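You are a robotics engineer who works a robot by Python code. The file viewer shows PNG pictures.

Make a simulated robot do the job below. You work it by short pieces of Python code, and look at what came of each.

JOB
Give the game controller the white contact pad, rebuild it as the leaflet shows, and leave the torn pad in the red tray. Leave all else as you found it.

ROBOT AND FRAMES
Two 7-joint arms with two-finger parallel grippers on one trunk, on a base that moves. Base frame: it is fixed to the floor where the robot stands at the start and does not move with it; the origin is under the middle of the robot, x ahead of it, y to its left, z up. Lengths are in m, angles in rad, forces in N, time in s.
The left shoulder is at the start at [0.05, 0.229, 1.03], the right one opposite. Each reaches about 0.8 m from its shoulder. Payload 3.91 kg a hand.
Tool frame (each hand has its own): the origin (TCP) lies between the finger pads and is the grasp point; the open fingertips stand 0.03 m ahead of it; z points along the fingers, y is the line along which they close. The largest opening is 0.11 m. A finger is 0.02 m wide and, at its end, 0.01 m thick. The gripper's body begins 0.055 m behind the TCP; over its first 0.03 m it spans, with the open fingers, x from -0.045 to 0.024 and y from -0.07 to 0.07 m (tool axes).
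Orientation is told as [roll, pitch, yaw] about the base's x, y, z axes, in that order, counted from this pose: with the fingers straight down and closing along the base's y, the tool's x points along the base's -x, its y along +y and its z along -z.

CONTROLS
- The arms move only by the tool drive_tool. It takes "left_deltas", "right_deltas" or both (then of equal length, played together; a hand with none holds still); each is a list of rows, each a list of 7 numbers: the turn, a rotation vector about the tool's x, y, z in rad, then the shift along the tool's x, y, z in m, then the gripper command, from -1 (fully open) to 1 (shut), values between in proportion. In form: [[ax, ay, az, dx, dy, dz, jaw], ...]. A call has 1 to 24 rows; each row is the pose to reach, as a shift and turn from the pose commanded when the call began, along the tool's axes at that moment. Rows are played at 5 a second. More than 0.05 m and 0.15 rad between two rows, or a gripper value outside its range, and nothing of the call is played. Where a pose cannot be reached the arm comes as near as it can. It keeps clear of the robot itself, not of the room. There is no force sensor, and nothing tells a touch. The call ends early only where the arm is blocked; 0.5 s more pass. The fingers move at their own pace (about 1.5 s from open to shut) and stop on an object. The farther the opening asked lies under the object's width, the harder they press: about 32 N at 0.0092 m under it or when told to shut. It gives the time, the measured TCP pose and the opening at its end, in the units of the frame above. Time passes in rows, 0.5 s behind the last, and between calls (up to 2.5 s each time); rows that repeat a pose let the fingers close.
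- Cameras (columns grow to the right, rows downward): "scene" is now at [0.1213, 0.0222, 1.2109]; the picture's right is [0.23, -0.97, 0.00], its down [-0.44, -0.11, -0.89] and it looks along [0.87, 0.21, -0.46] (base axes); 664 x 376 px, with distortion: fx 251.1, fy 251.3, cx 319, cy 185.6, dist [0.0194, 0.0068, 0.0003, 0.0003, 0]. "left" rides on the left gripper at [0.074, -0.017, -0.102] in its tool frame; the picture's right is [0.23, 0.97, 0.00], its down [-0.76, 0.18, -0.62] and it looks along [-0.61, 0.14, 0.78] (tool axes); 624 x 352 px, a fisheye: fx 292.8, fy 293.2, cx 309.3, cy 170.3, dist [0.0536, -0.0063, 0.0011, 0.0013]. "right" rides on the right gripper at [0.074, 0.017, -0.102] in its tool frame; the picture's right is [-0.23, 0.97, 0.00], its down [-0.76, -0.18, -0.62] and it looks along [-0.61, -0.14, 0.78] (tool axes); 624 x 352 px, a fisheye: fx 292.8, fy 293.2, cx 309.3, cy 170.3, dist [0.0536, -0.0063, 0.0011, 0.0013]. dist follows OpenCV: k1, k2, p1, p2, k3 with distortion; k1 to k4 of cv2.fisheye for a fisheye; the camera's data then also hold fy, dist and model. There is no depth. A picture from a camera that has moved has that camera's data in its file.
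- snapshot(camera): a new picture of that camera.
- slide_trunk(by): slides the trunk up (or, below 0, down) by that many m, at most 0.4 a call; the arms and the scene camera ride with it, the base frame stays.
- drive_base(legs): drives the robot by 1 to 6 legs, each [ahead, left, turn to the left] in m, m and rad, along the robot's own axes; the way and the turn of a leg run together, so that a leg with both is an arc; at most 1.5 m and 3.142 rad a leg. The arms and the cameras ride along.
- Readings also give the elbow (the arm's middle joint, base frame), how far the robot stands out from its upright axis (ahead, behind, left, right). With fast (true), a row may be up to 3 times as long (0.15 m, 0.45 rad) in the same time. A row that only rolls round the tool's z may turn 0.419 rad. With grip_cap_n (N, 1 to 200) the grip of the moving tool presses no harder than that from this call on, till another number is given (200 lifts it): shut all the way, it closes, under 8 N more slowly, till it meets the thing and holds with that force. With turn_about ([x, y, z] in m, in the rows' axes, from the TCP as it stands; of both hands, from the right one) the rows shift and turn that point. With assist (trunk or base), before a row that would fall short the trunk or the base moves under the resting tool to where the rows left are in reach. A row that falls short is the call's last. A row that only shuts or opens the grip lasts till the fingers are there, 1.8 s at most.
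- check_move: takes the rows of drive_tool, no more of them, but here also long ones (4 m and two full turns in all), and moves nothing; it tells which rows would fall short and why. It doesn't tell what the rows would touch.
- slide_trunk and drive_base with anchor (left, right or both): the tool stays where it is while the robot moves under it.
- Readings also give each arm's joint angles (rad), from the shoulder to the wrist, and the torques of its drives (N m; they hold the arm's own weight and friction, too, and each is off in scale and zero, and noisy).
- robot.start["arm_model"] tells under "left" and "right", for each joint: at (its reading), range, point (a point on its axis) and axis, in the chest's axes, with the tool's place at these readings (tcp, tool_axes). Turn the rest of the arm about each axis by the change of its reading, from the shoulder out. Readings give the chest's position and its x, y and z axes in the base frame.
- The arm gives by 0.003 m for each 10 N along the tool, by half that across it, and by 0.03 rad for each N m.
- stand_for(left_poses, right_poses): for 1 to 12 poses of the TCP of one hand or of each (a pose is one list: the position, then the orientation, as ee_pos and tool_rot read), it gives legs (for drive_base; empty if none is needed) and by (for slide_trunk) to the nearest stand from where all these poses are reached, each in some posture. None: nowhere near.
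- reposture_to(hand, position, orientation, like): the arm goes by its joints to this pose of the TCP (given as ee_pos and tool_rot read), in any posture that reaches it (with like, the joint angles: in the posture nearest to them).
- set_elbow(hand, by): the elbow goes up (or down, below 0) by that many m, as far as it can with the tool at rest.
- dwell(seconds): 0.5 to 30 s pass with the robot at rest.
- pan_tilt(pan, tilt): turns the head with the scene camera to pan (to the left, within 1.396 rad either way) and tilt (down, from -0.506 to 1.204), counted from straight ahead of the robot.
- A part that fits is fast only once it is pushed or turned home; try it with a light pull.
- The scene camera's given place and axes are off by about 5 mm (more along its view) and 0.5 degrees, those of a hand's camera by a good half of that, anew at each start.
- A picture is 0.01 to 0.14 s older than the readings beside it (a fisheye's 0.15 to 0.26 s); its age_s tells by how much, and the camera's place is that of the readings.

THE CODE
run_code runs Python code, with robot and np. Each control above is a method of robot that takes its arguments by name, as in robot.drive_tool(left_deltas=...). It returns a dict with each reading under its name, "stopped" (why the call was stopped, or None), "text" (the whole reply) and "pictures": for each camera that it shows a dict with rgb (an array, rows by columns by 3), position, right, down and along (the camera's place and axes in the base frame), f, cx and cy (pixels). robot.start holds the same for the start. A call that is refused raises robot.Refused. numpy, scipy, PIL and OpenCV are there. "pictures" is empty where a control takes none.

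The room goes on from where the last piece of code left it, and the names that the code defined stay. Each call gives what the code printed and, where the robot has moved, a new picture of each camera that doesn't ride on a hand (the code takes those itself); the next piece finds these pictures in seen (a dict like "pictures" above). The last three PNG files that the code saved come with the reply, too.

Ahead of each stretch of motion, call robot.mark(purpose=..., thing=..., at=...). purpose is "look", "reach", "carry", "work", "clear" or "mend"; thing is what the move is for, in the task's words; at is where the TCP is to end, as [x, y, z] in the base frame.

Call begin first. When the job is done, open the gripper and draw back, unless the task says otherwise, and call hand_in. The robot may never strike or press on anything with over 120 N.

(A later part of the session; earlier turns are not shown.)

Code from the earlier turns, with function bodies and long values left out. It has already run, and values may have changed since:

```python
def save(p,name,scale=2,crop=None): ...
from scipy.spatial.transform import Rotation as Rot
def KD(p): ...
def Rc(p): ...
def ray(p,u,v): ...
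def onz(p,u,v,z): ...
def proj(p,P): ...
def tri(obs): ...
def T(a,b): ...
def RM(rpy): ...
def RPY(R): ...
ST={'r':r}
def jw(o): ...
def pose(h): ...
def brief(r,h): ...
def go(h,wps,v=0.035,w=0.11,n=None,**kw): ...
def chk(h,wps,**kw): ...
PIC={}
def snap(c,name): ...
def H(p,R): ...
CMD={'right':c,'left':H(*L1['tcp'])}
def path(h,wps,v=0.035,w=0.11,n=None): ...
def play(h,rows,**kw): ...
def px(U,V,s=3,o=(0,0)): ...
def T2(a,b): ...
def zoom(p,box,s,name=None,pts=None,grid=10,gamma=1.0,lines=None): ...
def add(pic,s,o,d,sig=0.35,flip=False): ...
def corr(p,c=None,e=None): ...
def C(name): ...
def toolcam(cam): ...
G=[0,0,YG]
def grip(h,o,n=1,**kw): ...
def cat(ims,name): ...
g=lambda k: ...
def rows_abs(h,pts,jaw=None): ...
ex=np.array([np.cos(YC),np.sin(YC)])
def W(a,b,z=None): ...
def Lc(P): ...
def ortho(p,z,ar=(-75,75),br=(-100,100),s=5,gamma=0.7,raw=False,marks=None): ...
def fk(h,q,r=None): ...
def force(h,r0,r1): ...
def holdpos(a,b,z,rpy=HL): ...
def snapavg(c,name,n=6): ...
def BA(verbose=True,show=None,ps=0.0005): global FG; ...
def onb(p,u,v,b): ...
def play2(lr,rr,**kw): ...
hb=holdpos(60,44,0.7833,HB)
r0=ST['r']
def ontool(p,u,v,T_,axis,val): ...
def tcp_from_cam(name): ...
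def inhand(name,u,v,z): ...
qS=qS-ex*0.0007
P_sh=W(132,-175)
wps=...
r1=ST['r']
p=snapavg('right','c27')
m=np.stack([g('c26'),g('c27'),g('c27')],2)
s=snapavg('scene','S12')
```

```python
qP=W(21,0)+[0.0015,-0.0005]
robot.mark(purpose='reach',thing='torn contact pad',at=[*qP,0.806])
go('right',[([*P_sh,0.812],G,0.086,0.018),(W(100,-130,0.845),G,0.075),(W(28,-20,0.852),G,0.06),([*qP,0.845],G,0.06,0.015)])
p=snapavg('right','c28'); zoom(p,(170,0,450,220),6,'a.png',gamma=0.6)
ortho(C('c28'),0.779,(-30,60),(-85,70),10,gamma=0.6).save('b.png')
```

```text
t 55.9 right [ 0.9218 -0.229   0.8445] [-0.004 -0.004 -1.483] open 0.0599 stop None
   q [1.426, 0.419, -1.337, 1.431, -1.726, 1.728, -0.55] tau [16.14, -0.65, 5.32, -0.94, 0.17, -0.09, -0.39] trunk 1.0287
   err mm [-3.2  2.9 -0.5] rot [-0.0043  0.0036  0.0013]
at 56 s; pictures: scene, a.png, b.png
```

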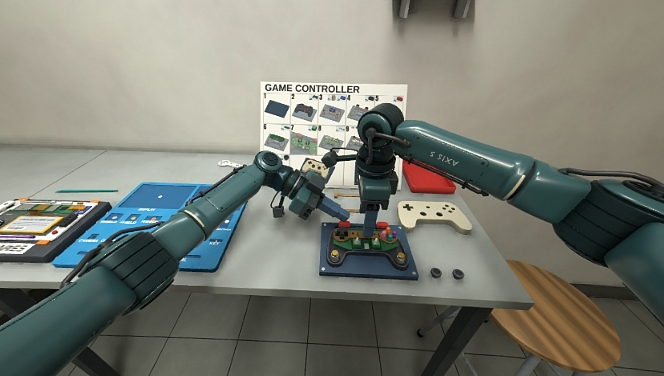

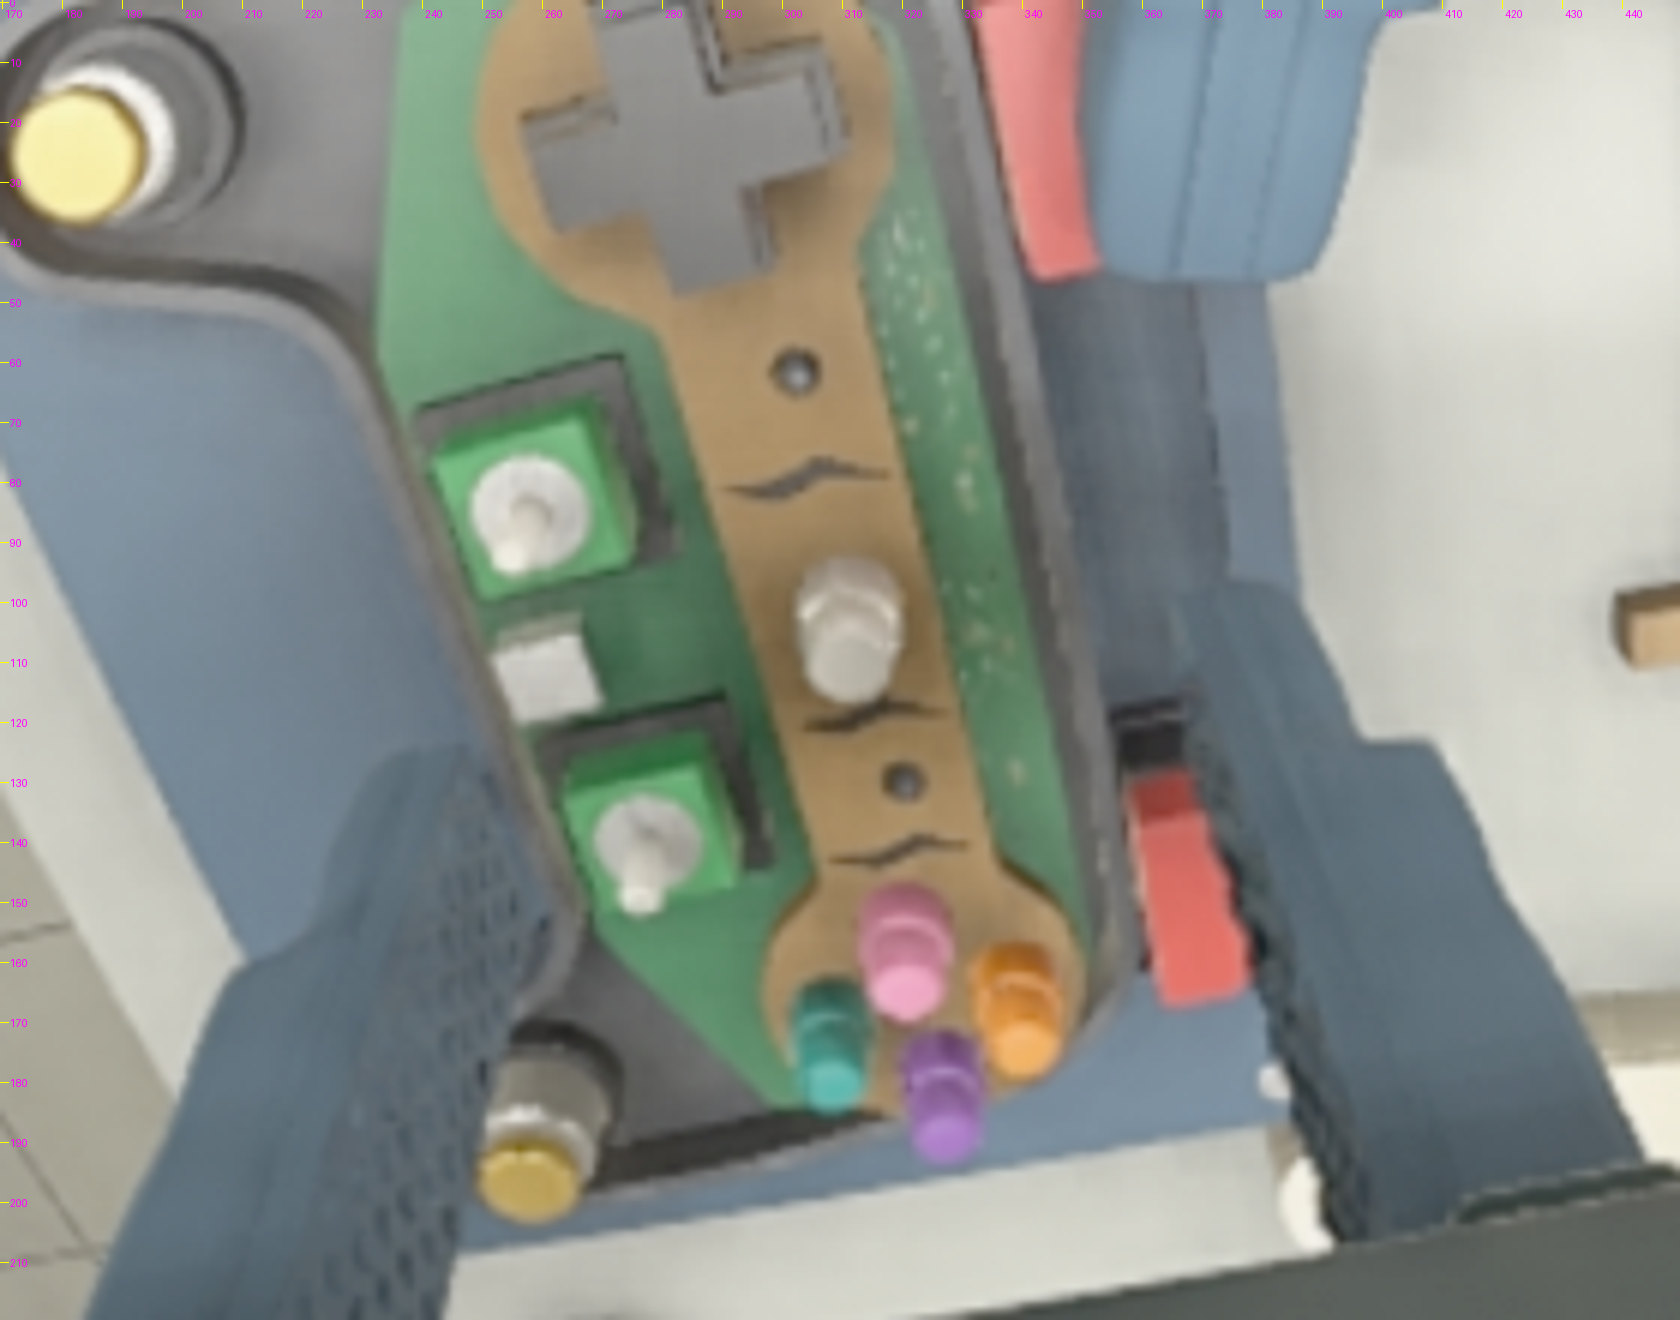

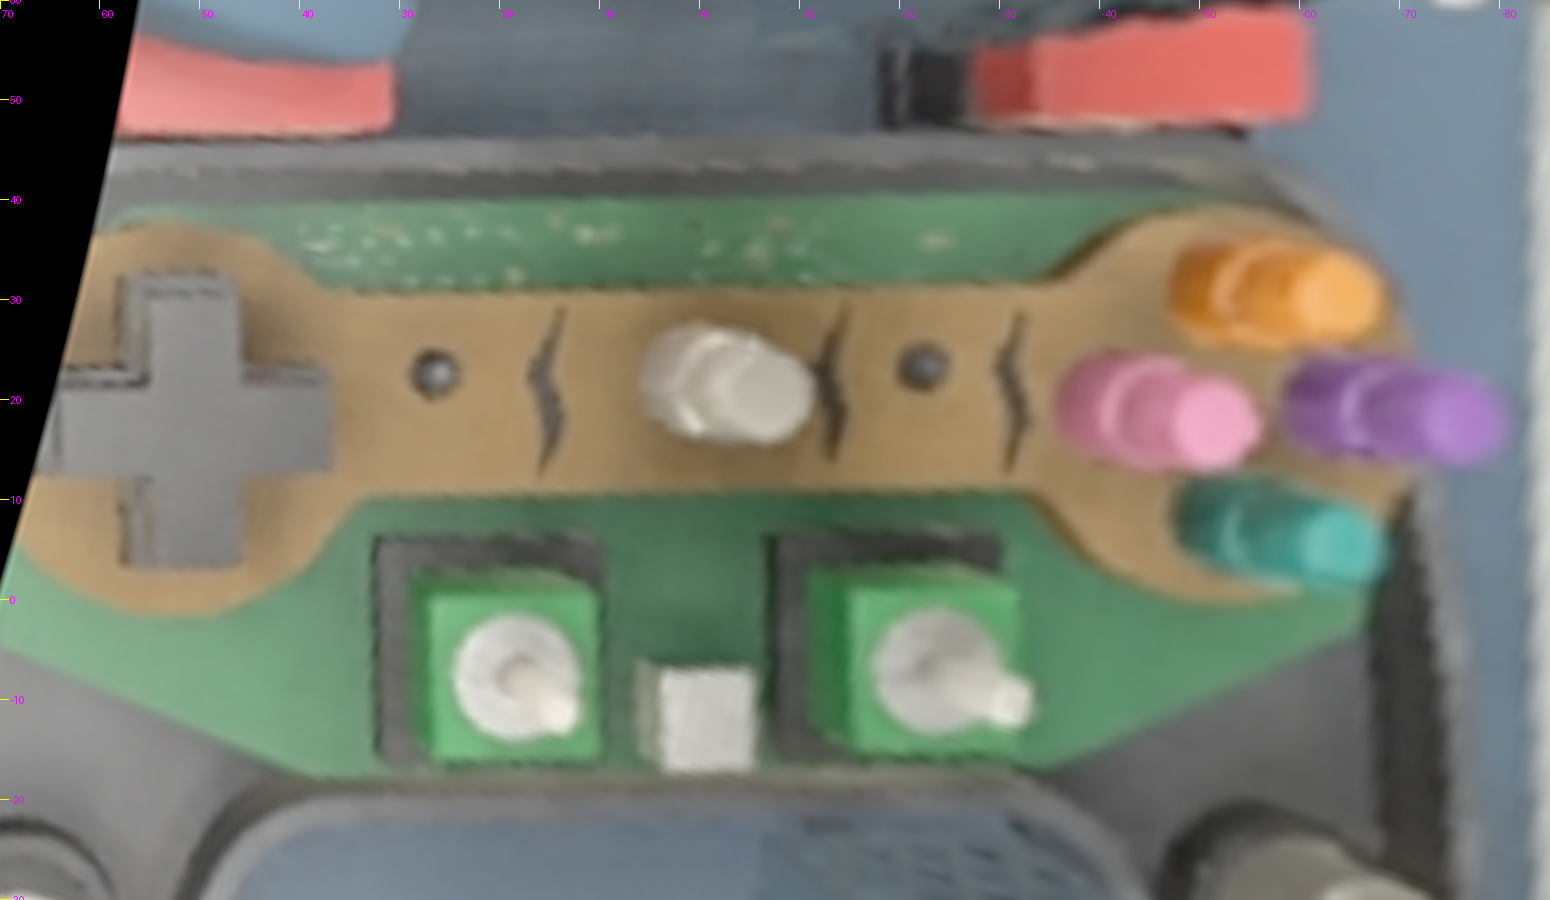

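```python
p=snapavg('left','L11',10); zoom(p,(150,55,300,140),12,'a.png',gamma=0.5)
zoom(PIC['c28'],(230,50,340,160),14,'b.png',gamma=0.55)
save(PIC['c28'],'c.png',2)
```

```text
at 56 s; pictures: a.png, b.png, c.png
```

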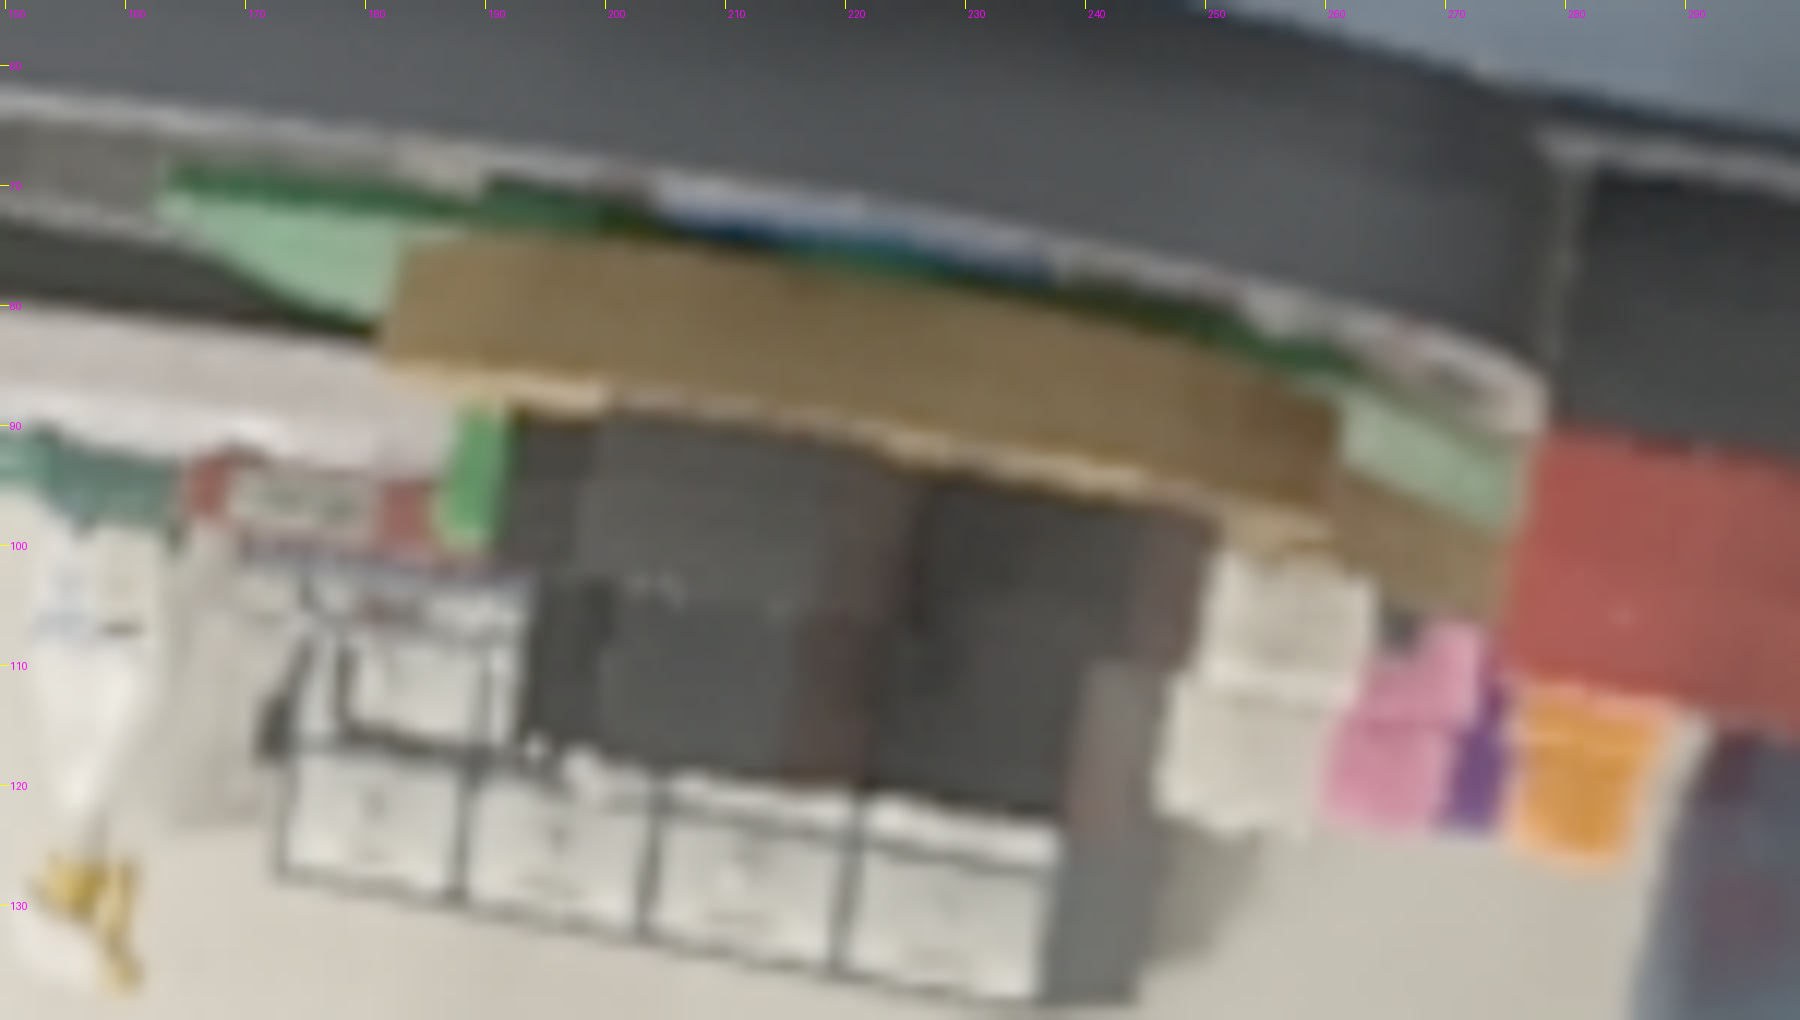

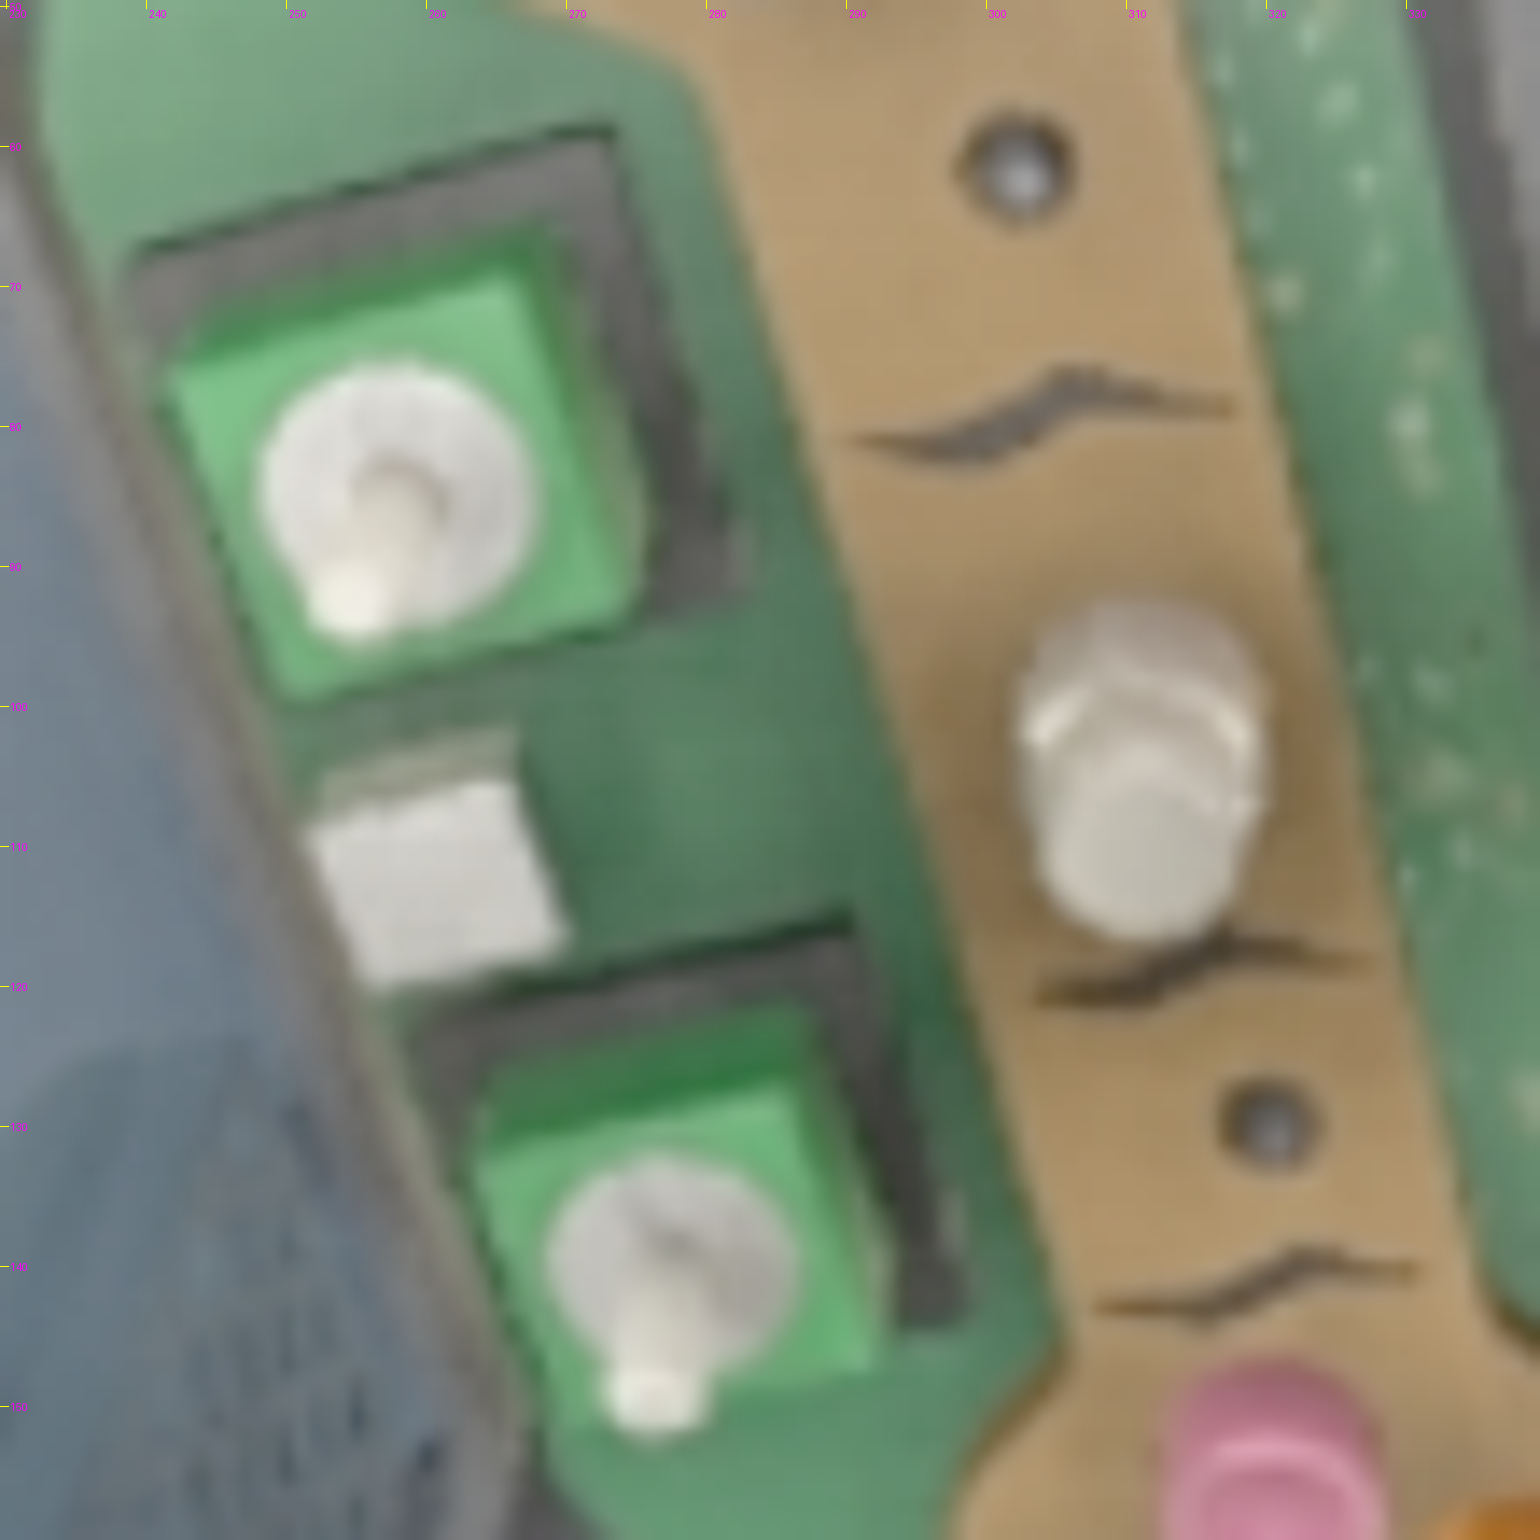

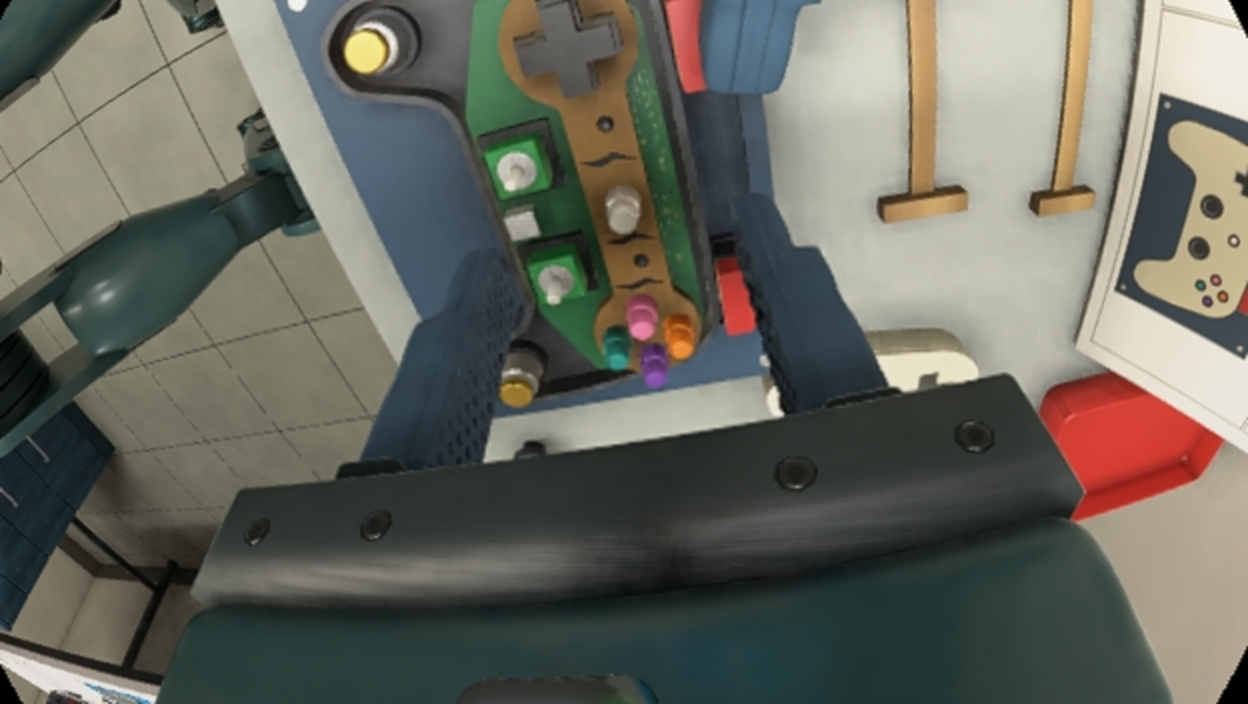

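```python
add('L11',5,(60,0),dict(sBL=(1279,271)),0.5)
add('c28',2,(0,0),dict(sFL=(297,3)),1.0)
add('c21',5,(170,0),dict(sBR=(1131,866)),0.4)
add('c26',4,(100,0),dict(sBR=(73,44)),0.5)
q=C('L11'); f=lambda U,V,b: onb(q,*px(U,V,12,(150,55)),b)
print('rim',f(850,192,80),f(300,120,82))
print('board bot/top',f(900,240,68),f(900,280,68),f(300,170,60),f(300,205,60))
print('pad bot/top',f(870,278,71.5),f(845,425,71.5),f(700,247,70),f(680,390,70))
print('dpad step/top',f(700,605,65),f(700,770,64.5))
print('home pad/step/top',f(1290,560,5),f(1280,675,5),f(1230,832,4))
print('pink step/top',f(1420,725,-36),f(1390,830,-37),'orange',f(1590,745,-47),f(1570,868,-48))
print('module top',f(465,548,28), 'bumper',f(1600,690,57))
q=C('c28'); f=lambda U,V,z: Lc(onz(q,*px(U,V,14,(230,50)),z)).round(1)
for z in (0.774,0.775,0.776,0.777):
    print(z,'Lsock',f(130,262,z),f(612,142,z),f(755,592,z),'Rsock',f(410,1035,z),f(850,932,z),f(968,1328,z),'| foot',f(615,122,z),f(850,905,z))
for z in (0.778,0.779,0.780): print(z,'holes',f(1016,168,z),f(1270,1124,z),'edges',f(760,270,z),f(1030,1200,z),f(1240,270,z),f(1465,1200,z))
for z in (0.783,0.785): print(z,'mod',f(165,378,z),f(512,272,z),f(630,605,z),f(290,700,z),f(470,1160,z),f(785,1082,z),f(872,1368,z))
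```

```text
rim [ 26.6  80.  772.2] [  6.9  82.  772. ]
board bot/top [ 23.6  68.  772. ] [ 23.9  68.  773.5] [ -6.5  60.  771. ] [ -6.2  60.  772.4]
pad bot/top [ 24.2  71.5 773.9] [ 24.3  71.5 779.1] [ 16.9  70.  773.4] [ 17.1  70.  778.6]
dpad step/top [ 17.  65. 786.] [ 17.9  64.5 792. ]
home pad/step/top [ 22.6   5.  778.3] [ 23.1   5.  784.4] [ 21.6   4.  793.1]
pink step/top [ 21.6 -36.  785.5] [ 20.7 -37.  792.6] orange [ 30.9 -47.  784.8] [ 30.8 -48.  793.2]
module top [-13.3  28.  784.8] bumper [ 49.7  57.  783.6]
0.774 Lsock [-17.4  30.6] [ 5.2 30.4] [5.6 8. ] Rsock [-17.3 -10.6] [  5.3 -10.2] [  5.3 -33.7] | foot [ 5.6 31.2] [ 5.7 -8.8]
0.775 Lsock [-17.   30.9] [ 5.4 30.6] [5.8 8.4] Rsock [-17.  -10.1] [ 5.5 -9.7] [  5.5 -33. ] | foot [ 5.8 31.5] [ 5.9 -8.3]
0.776 Lsock [-16.7  31.1] [ 5.6 30.9] [6.  8.8] Rsock [-16.7  -9.6] [ 5.7 -9.2] [  5.7 -32.4] | foot [ 6.  31.7] [ 6.1 -7.8]
0.777 Lsock [-16.4  31.4] [ 5.8 31.2] [6.2 9.2] Rsock [-16.3  -9.1] [ 5.9 -8.7] [  5.9 -31.8] | foot [ 6.2 32. ] [ 6.3 -7.3]
0.778 holes [22.4 26.2] [ 23.2 -22.9] edges [10.6 24.3] [ 10.9 -24.5] [30.8 19.6] [ 31.7 -29.2]
0.779 holes [22.5 26.5] [ 23.3 -22.3] edges [10.8 24.6] [ 11.  -23.9] [30.8 19.9] [ 31.7 -28.5]
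0.78 holes [22.6 26.8] [ 23.4 -21.7] edges [11.  24.9] [ 11.2 -23.3] [30.9 20.3] [ 31.8 -27.9]
0.783 mod [-14.7  27.6] [ 1.3 28.3] [ 1.8 12.3] [-14.3  11.6] [-13.7 -13.3] [  2.1 -12.6] [  1.9 -29.2]
0.785 mod [-14.1  28.2] [ 1.7 28.9] [ 2.3 13.1] [-13.7  12.4] [-13.1 -12.2] [  2.5 -11.6] [  2.3 -27.9]
at 56 s; pictures: none, as the robot has not moved
```

```python
for k,p in PIC.items():
    if p['cam']=='right' and 'cmd' in p:
        t,R=tcp_from_cam(k); print(k,((t-p['cmd'][:3,3])*1000).round(1),((p['tcp'][0]-p['cmd'][:3,3])*1000).round(1),(Rot.from_matrix(R@p['cmd'][:3,:3].T).as_rotvec()*1000).round(1))
q=C('c28'); t,R=tcp_from_cam('c28'); print('tcp local',Lc(t),t[2],'cmd local',Lc(CMD['right'][:3,3]))
```

```text
c14 [-0.9 -0.9  1.3] [-0.6  0.6  1.3] [-2.  -0.4 -2.5]
c15 [-0.4 -0.5  1. ] [-1.2 -1.   0.2] [-3.  -0.6  1.6]
c16 [-2.4 -1.2 -1.1] [-1.4 -1.2 -0.5] [-2.7 -1.1 -1.7]
c17 [-2.5 -1.4 -1.1] [-1.   0.3 -1.7] [-2.6  0.8 -1.6]
c18 [-1.8  0.1 -0.2] [-1.6  0.1 -1.9] [-4.   2.6 -1.5]
c19 [-0.1  1.2  0.1] [-1.4  1.2  0.7] [-4.2  1.6 -0.3]
c20 [-0.1  1.2  0.3] [-1.4  1.2  0.9] [-4.1  1.7 -0.4]
c21 [-0.7  1.3  0.4] [-1.9  1.3  0.1] [-4.1 -3.4  1.1]
c22 [-1.6  1.5  0.7] [-1.5  1.6  0.3] [-5.7  3.5 -1.2]
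c23 [-1.5  1.   0.3] [-2.8  1.9  0.6] [-6.8  4.5  1.7]
c24 [-1.1  0.9 -0.5] [-2.2  0.1 -1.2] [-7.8  1.3  2.4]
c25 [-2.2 -0.4  0.1] [-2.   1.1  0.1] [-6.   1.9  3. ]
c26 [-1.9 -0.7  0.5] [-1.1  0.2  0.4] [-3.2 -1.1  2.6]
c27 [-2.5  1.1  0.5] [-1.   1.2  1.3] [-3.3 -2.1  2.9]
c28 [-1.6  3.9  0.2] [-3.2  2.9 -0.5] [-3.1  1.3  3.3]
tcp local [21.1627267   3.41197101] 0.8452317192422285 cmd local [22.45119573 -0.62771886]
at 56 s; pictures: none, as the robot has not moved
```

```python
def cmdL(h='right'): return Lc(CMD[h][:3,3])
go('right',[(W(22.5,-3.0,0.832),G,0.03,0.012),(W(22.5,-2.6,0.817),G,0.027,0.008)])
p=snapavg('right','c29'); zoom(p,(220,40,400,210),8,'a.png',gamma=0.55)
t,R=tcp_from_cam('c29'); print('tcp local',Lc(t),t[2])
ortho(C('c29'),0.776,(-25,50),(-50,50),14,gamma=0.55,marks=[tuple(Lc(t))]).save('b.png')
```

```text
t 57.0 right [ 0.9238 -0.2331  0.8169] [-0.002 -0.004 -1.483] open 0.0271 stop None
   q [1.384, 0.433, -1.36, 1.436, -1.759, 1.681, -0.557] tau [15.78, -0.24, 4.71, -0.19, 0.0, -0.12, -0.3] trunk 1.0287
   err mm [-1.5  0.8 -0.1] rot [-0.0042  0.0016  0.0013]
tcp local [20.19169063 -1.59409617] 0.8178458290354426
at 57 s; pictures: scene, a.png, b.png
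```

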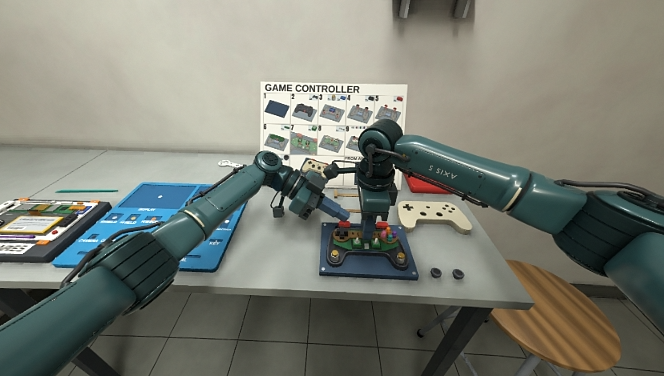

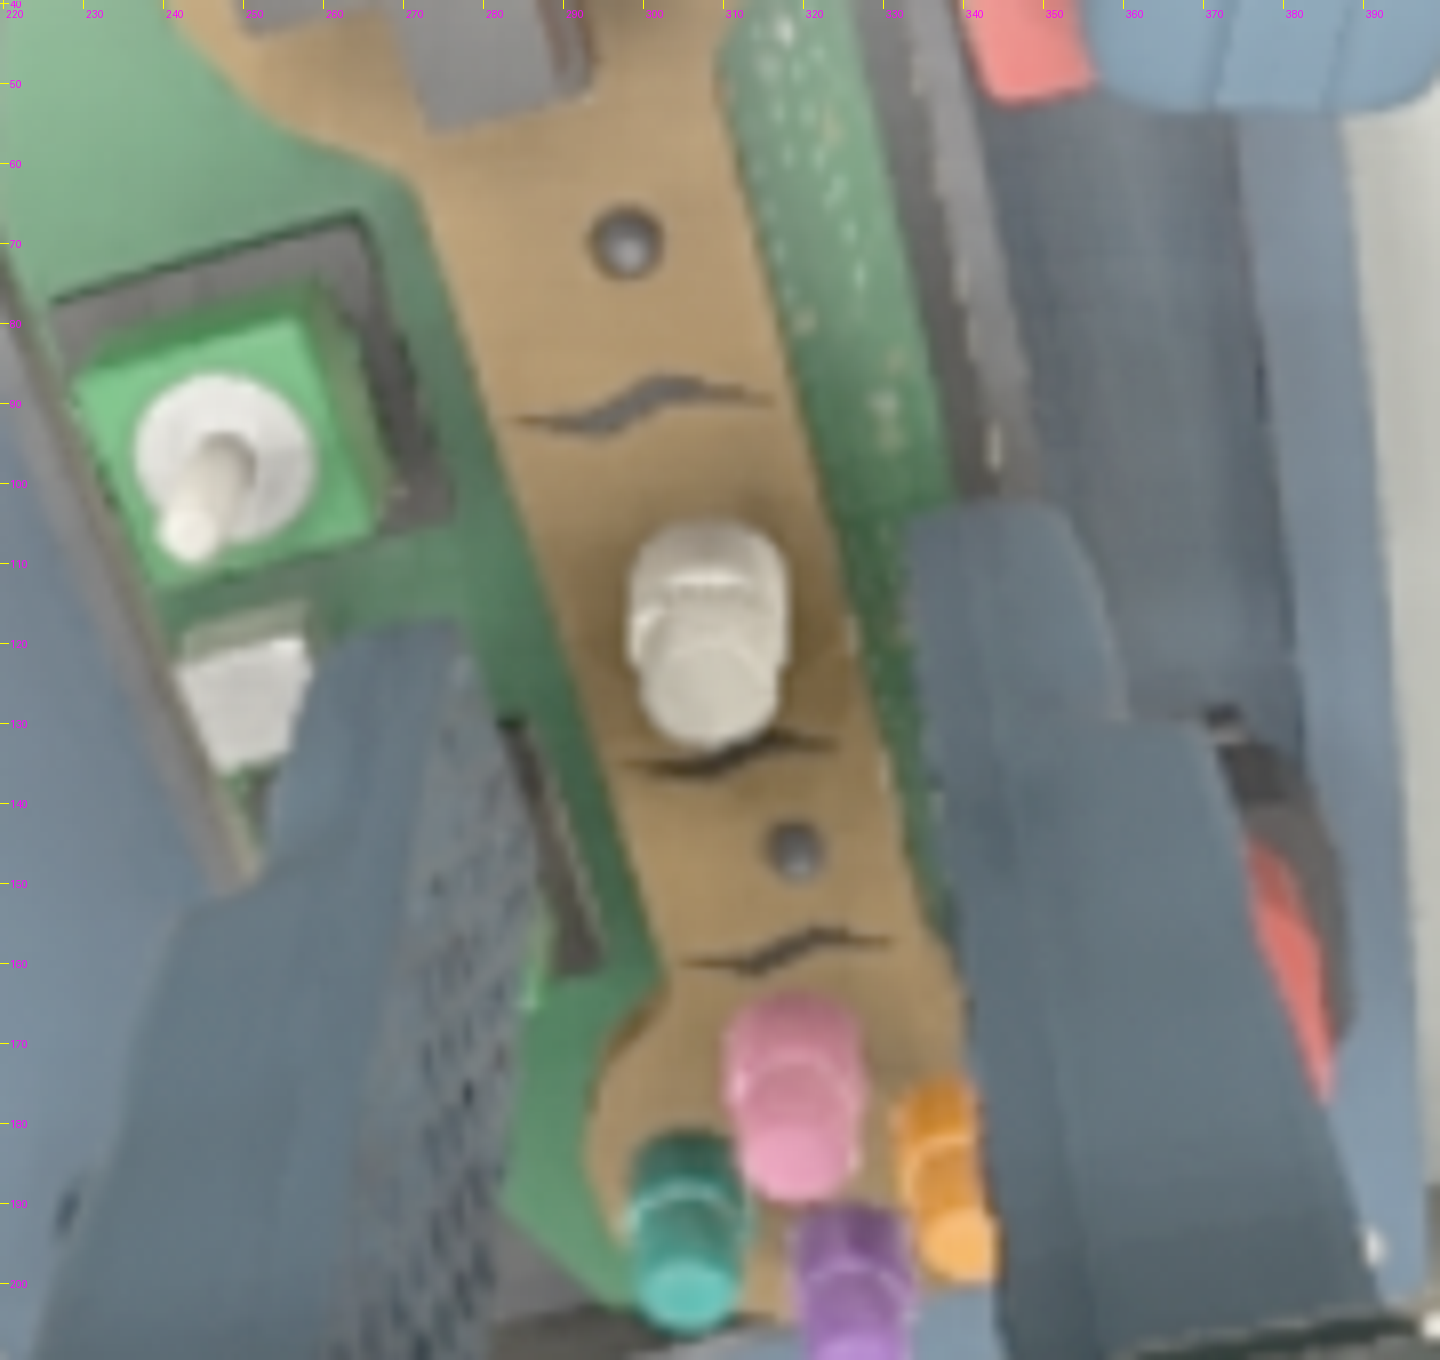

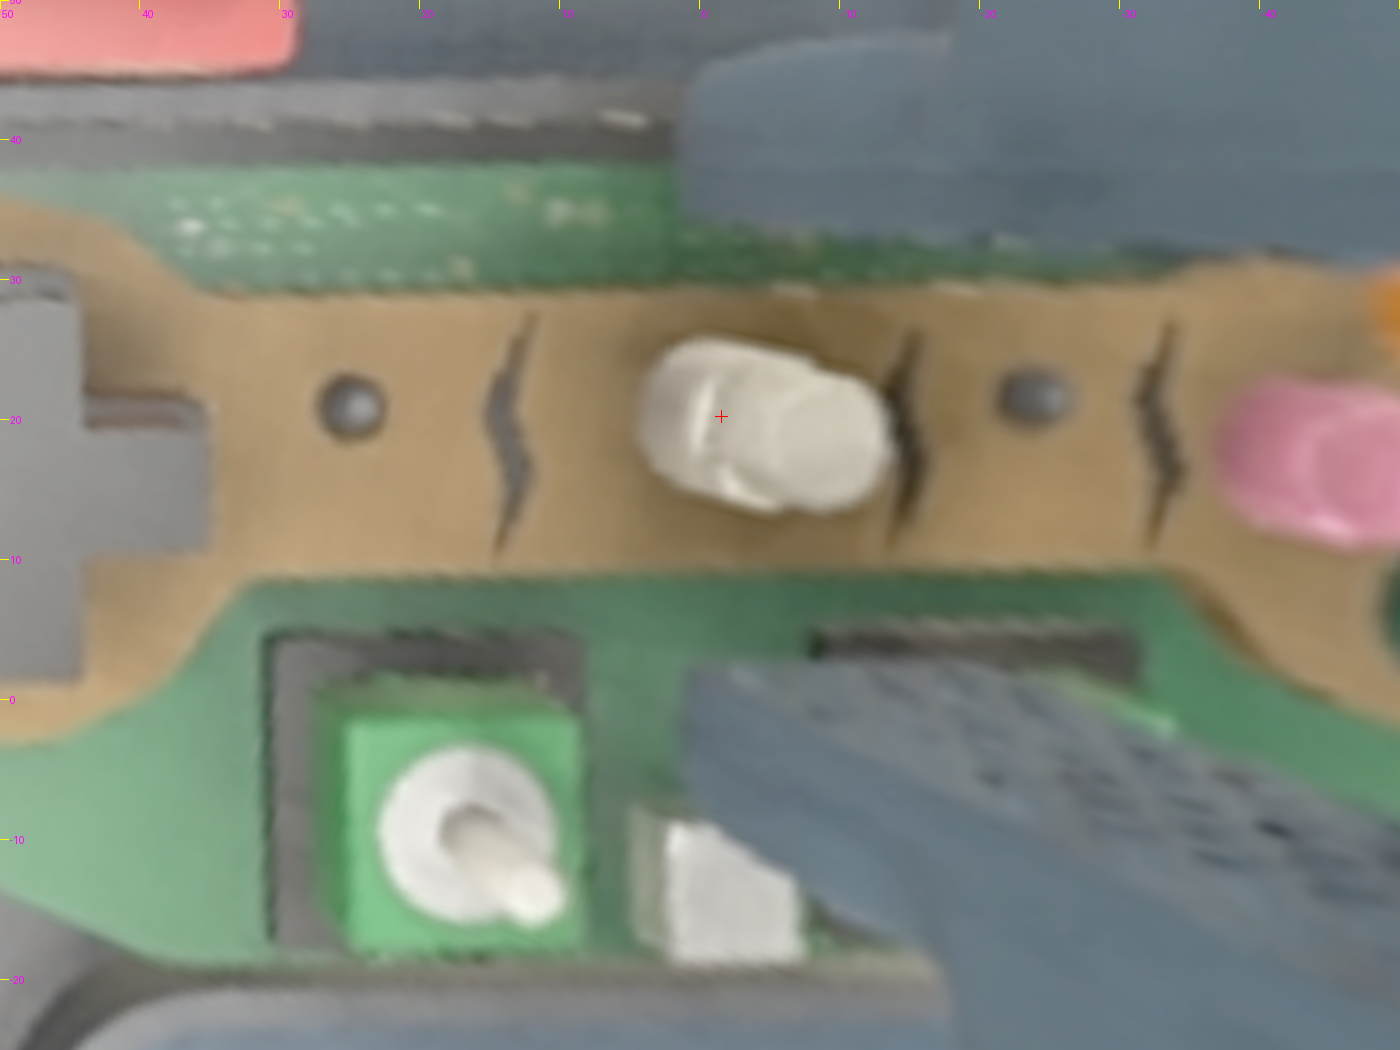

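```python
r1=ST['r']
go('right',[(W(22.3,-1.8,0.8085),G,0.027,0.005),(W(22.3,-1.8,0.8045),G,0.027,0.003)]); print(force('right',r1,ST['r']))
p=snapavg('right','c30'); a=zoom(p,(240,60,380,210),6,gamma=0.55)
t,R=tcp_from_cam('c30'); print('tcp local',Lc(t),t[2])
a.save('a.png')
p=snapavg('left','L12',10); zoom(p,(150,55,330,160),10,'b.png',gamma=0.5)
```

```text
t 58.1 right [ 0.9225 -0.2335  0.8073] [-0.002 -0.004 -1.483] open 0.0273 stop None
   q [1.368, 0.433, -1.368, 1.433, -1.77, 1.663, -0.56] tau [13.95, -1.33, 3.78, -0.96, -0.1, -0.39, -0.38] trunk 1.0288
   err mm [-2.5 -0.4  2.8] rot [-0.0042  0.0016  0.0013]
[ 1.2  1.5 -4.4]
tcp local [20.3180076  -1.81608606] 0.8068037210941705
at 58 s; pictures: scene, a.png, b.png
```

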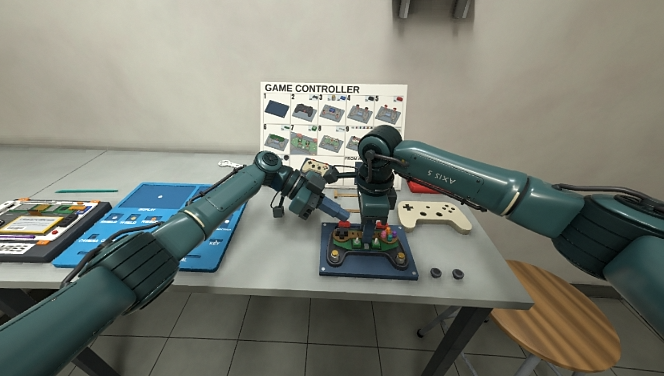

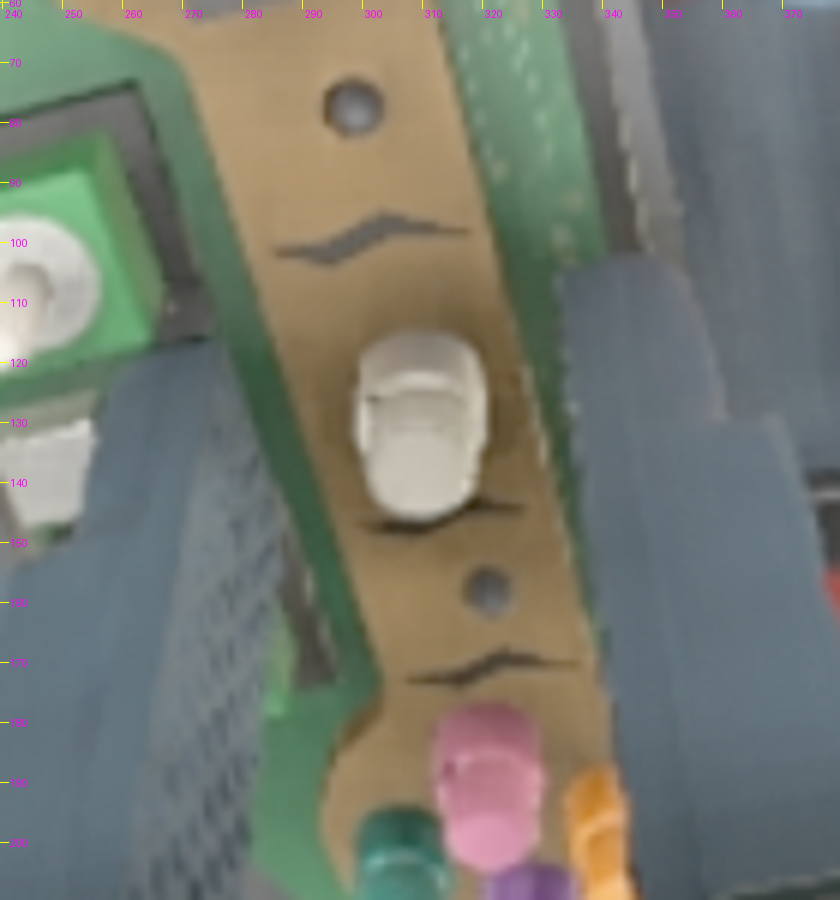

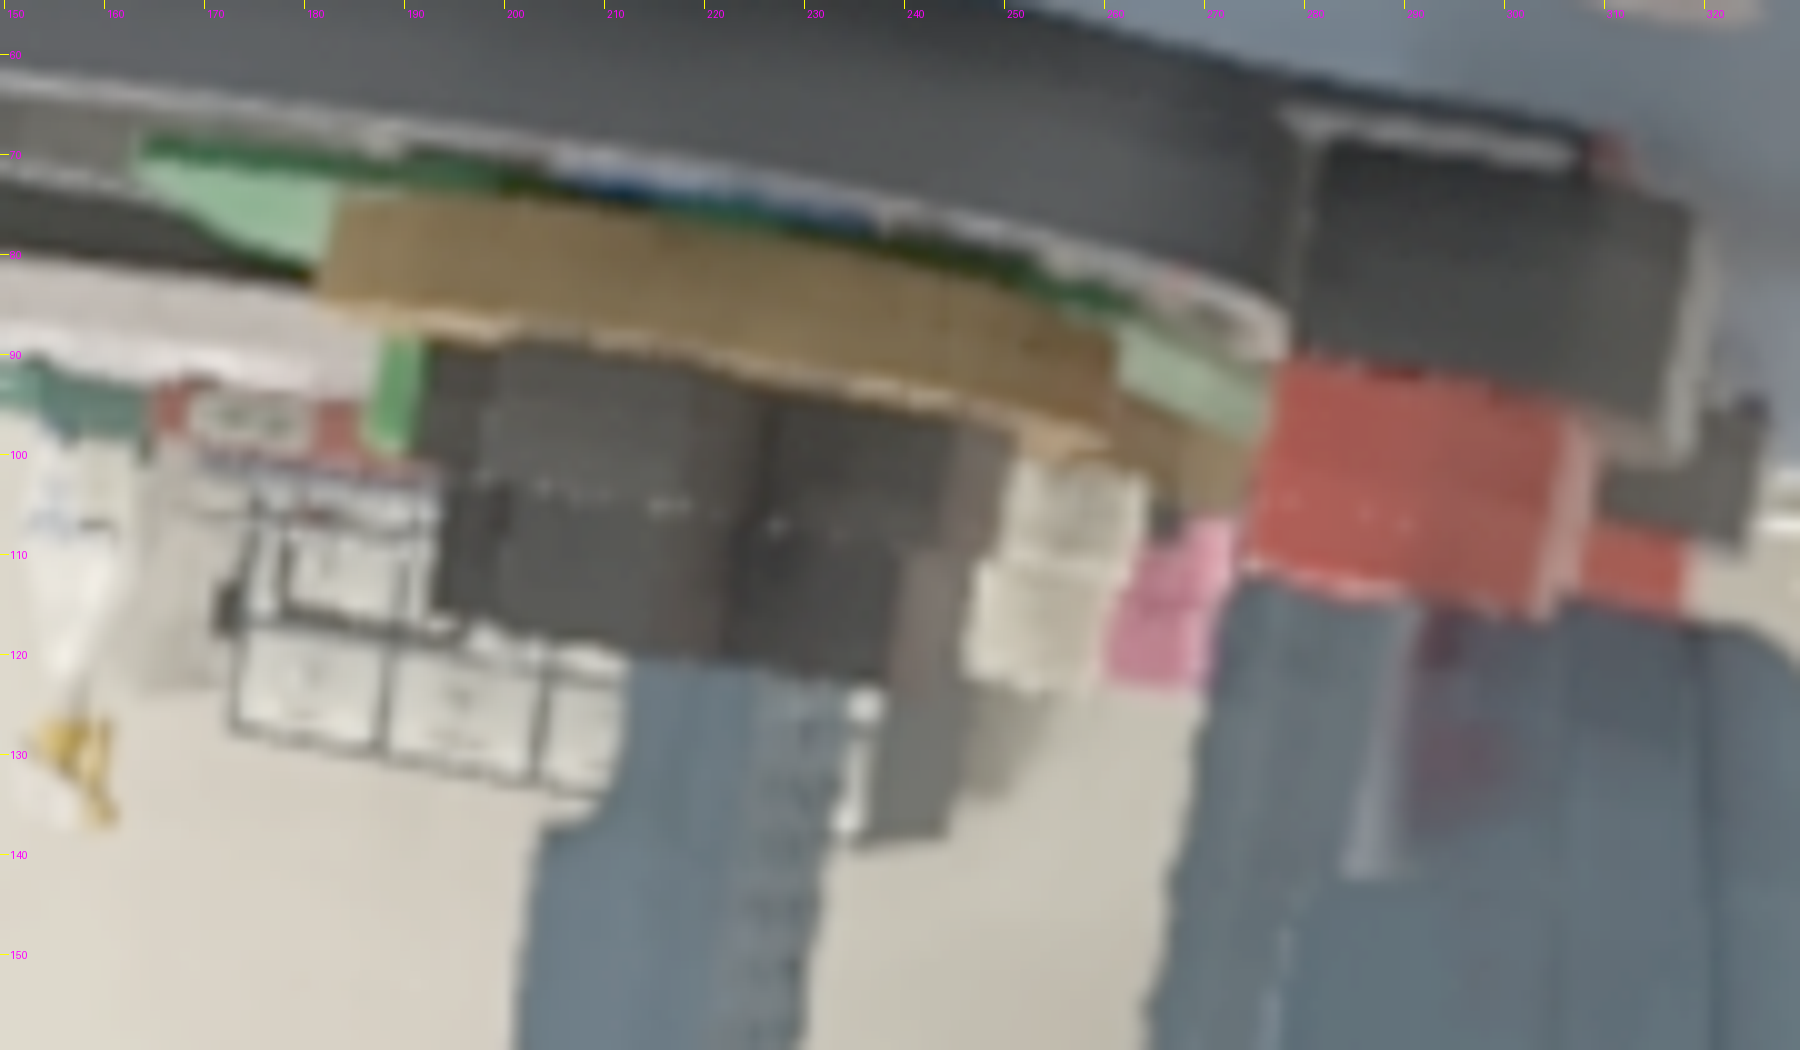

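```python
grip('right',0.0,grip_cap_n=15)
p=snapavg('right','c31'); r1=ST['r']
robot.mark(purpose='work',thing='torn contact pad',at=W(22,-2,0.84).tolist())
play('right',rows_abs('right',[(W(22.0,-1.8,0.806),),(W(22.0,-1.8,0.808),),(W(22.0,-1.8,0.810),),(W(22.0,-1.8,0.812),)])); print(force('right',r1,ST['r']))
p=snapavg('right','c32'); cat([zoom(PIC['c31'],(240,20,380,210),6,gamma=0.55),zoom(p,(240,20,380,210),6,gamma=0.55)],'a.png')
p=snapavg('left','L13',10); zoom(p,(150,55,330,160),10,'b.png',gamma=0.5)
```

```text
t 59.4 right [ 0.9224 -0.2331  0.8073] [-0.004 -0.006 -1.483] open 0.0187 stop None
   q [1.368, 0.431, -1.368, 1.431, -1.768, 1.665, -0.562] tau [13.45, -1.1, 3.68, -1.44, -0.1, -0.44, -0.35] trunk 1.0287
   err mm [-2.6 -0.   2.8] rot [-0.0063  0.0035  0.0013]
t 60.5 right [ 0.9237 -0.2323  0.8111] [-0.002 -0.006 -1.483] open 0.0186 stop None
   q [1.375, 0.431, -1.365, 1.431, -1.766, 1.67, -0.56] tau [16.01, -0.79, 4.82, -0.79, 0.17, -0.06, -0.38] trunk 1.0287
   err mm [-1.   0.8 -0.9] rot [-0.0062  0.0015  0.0013]
[-2.1 -1.4  5.8]
at 61 s; pictures: scene, a.png, b.png
```

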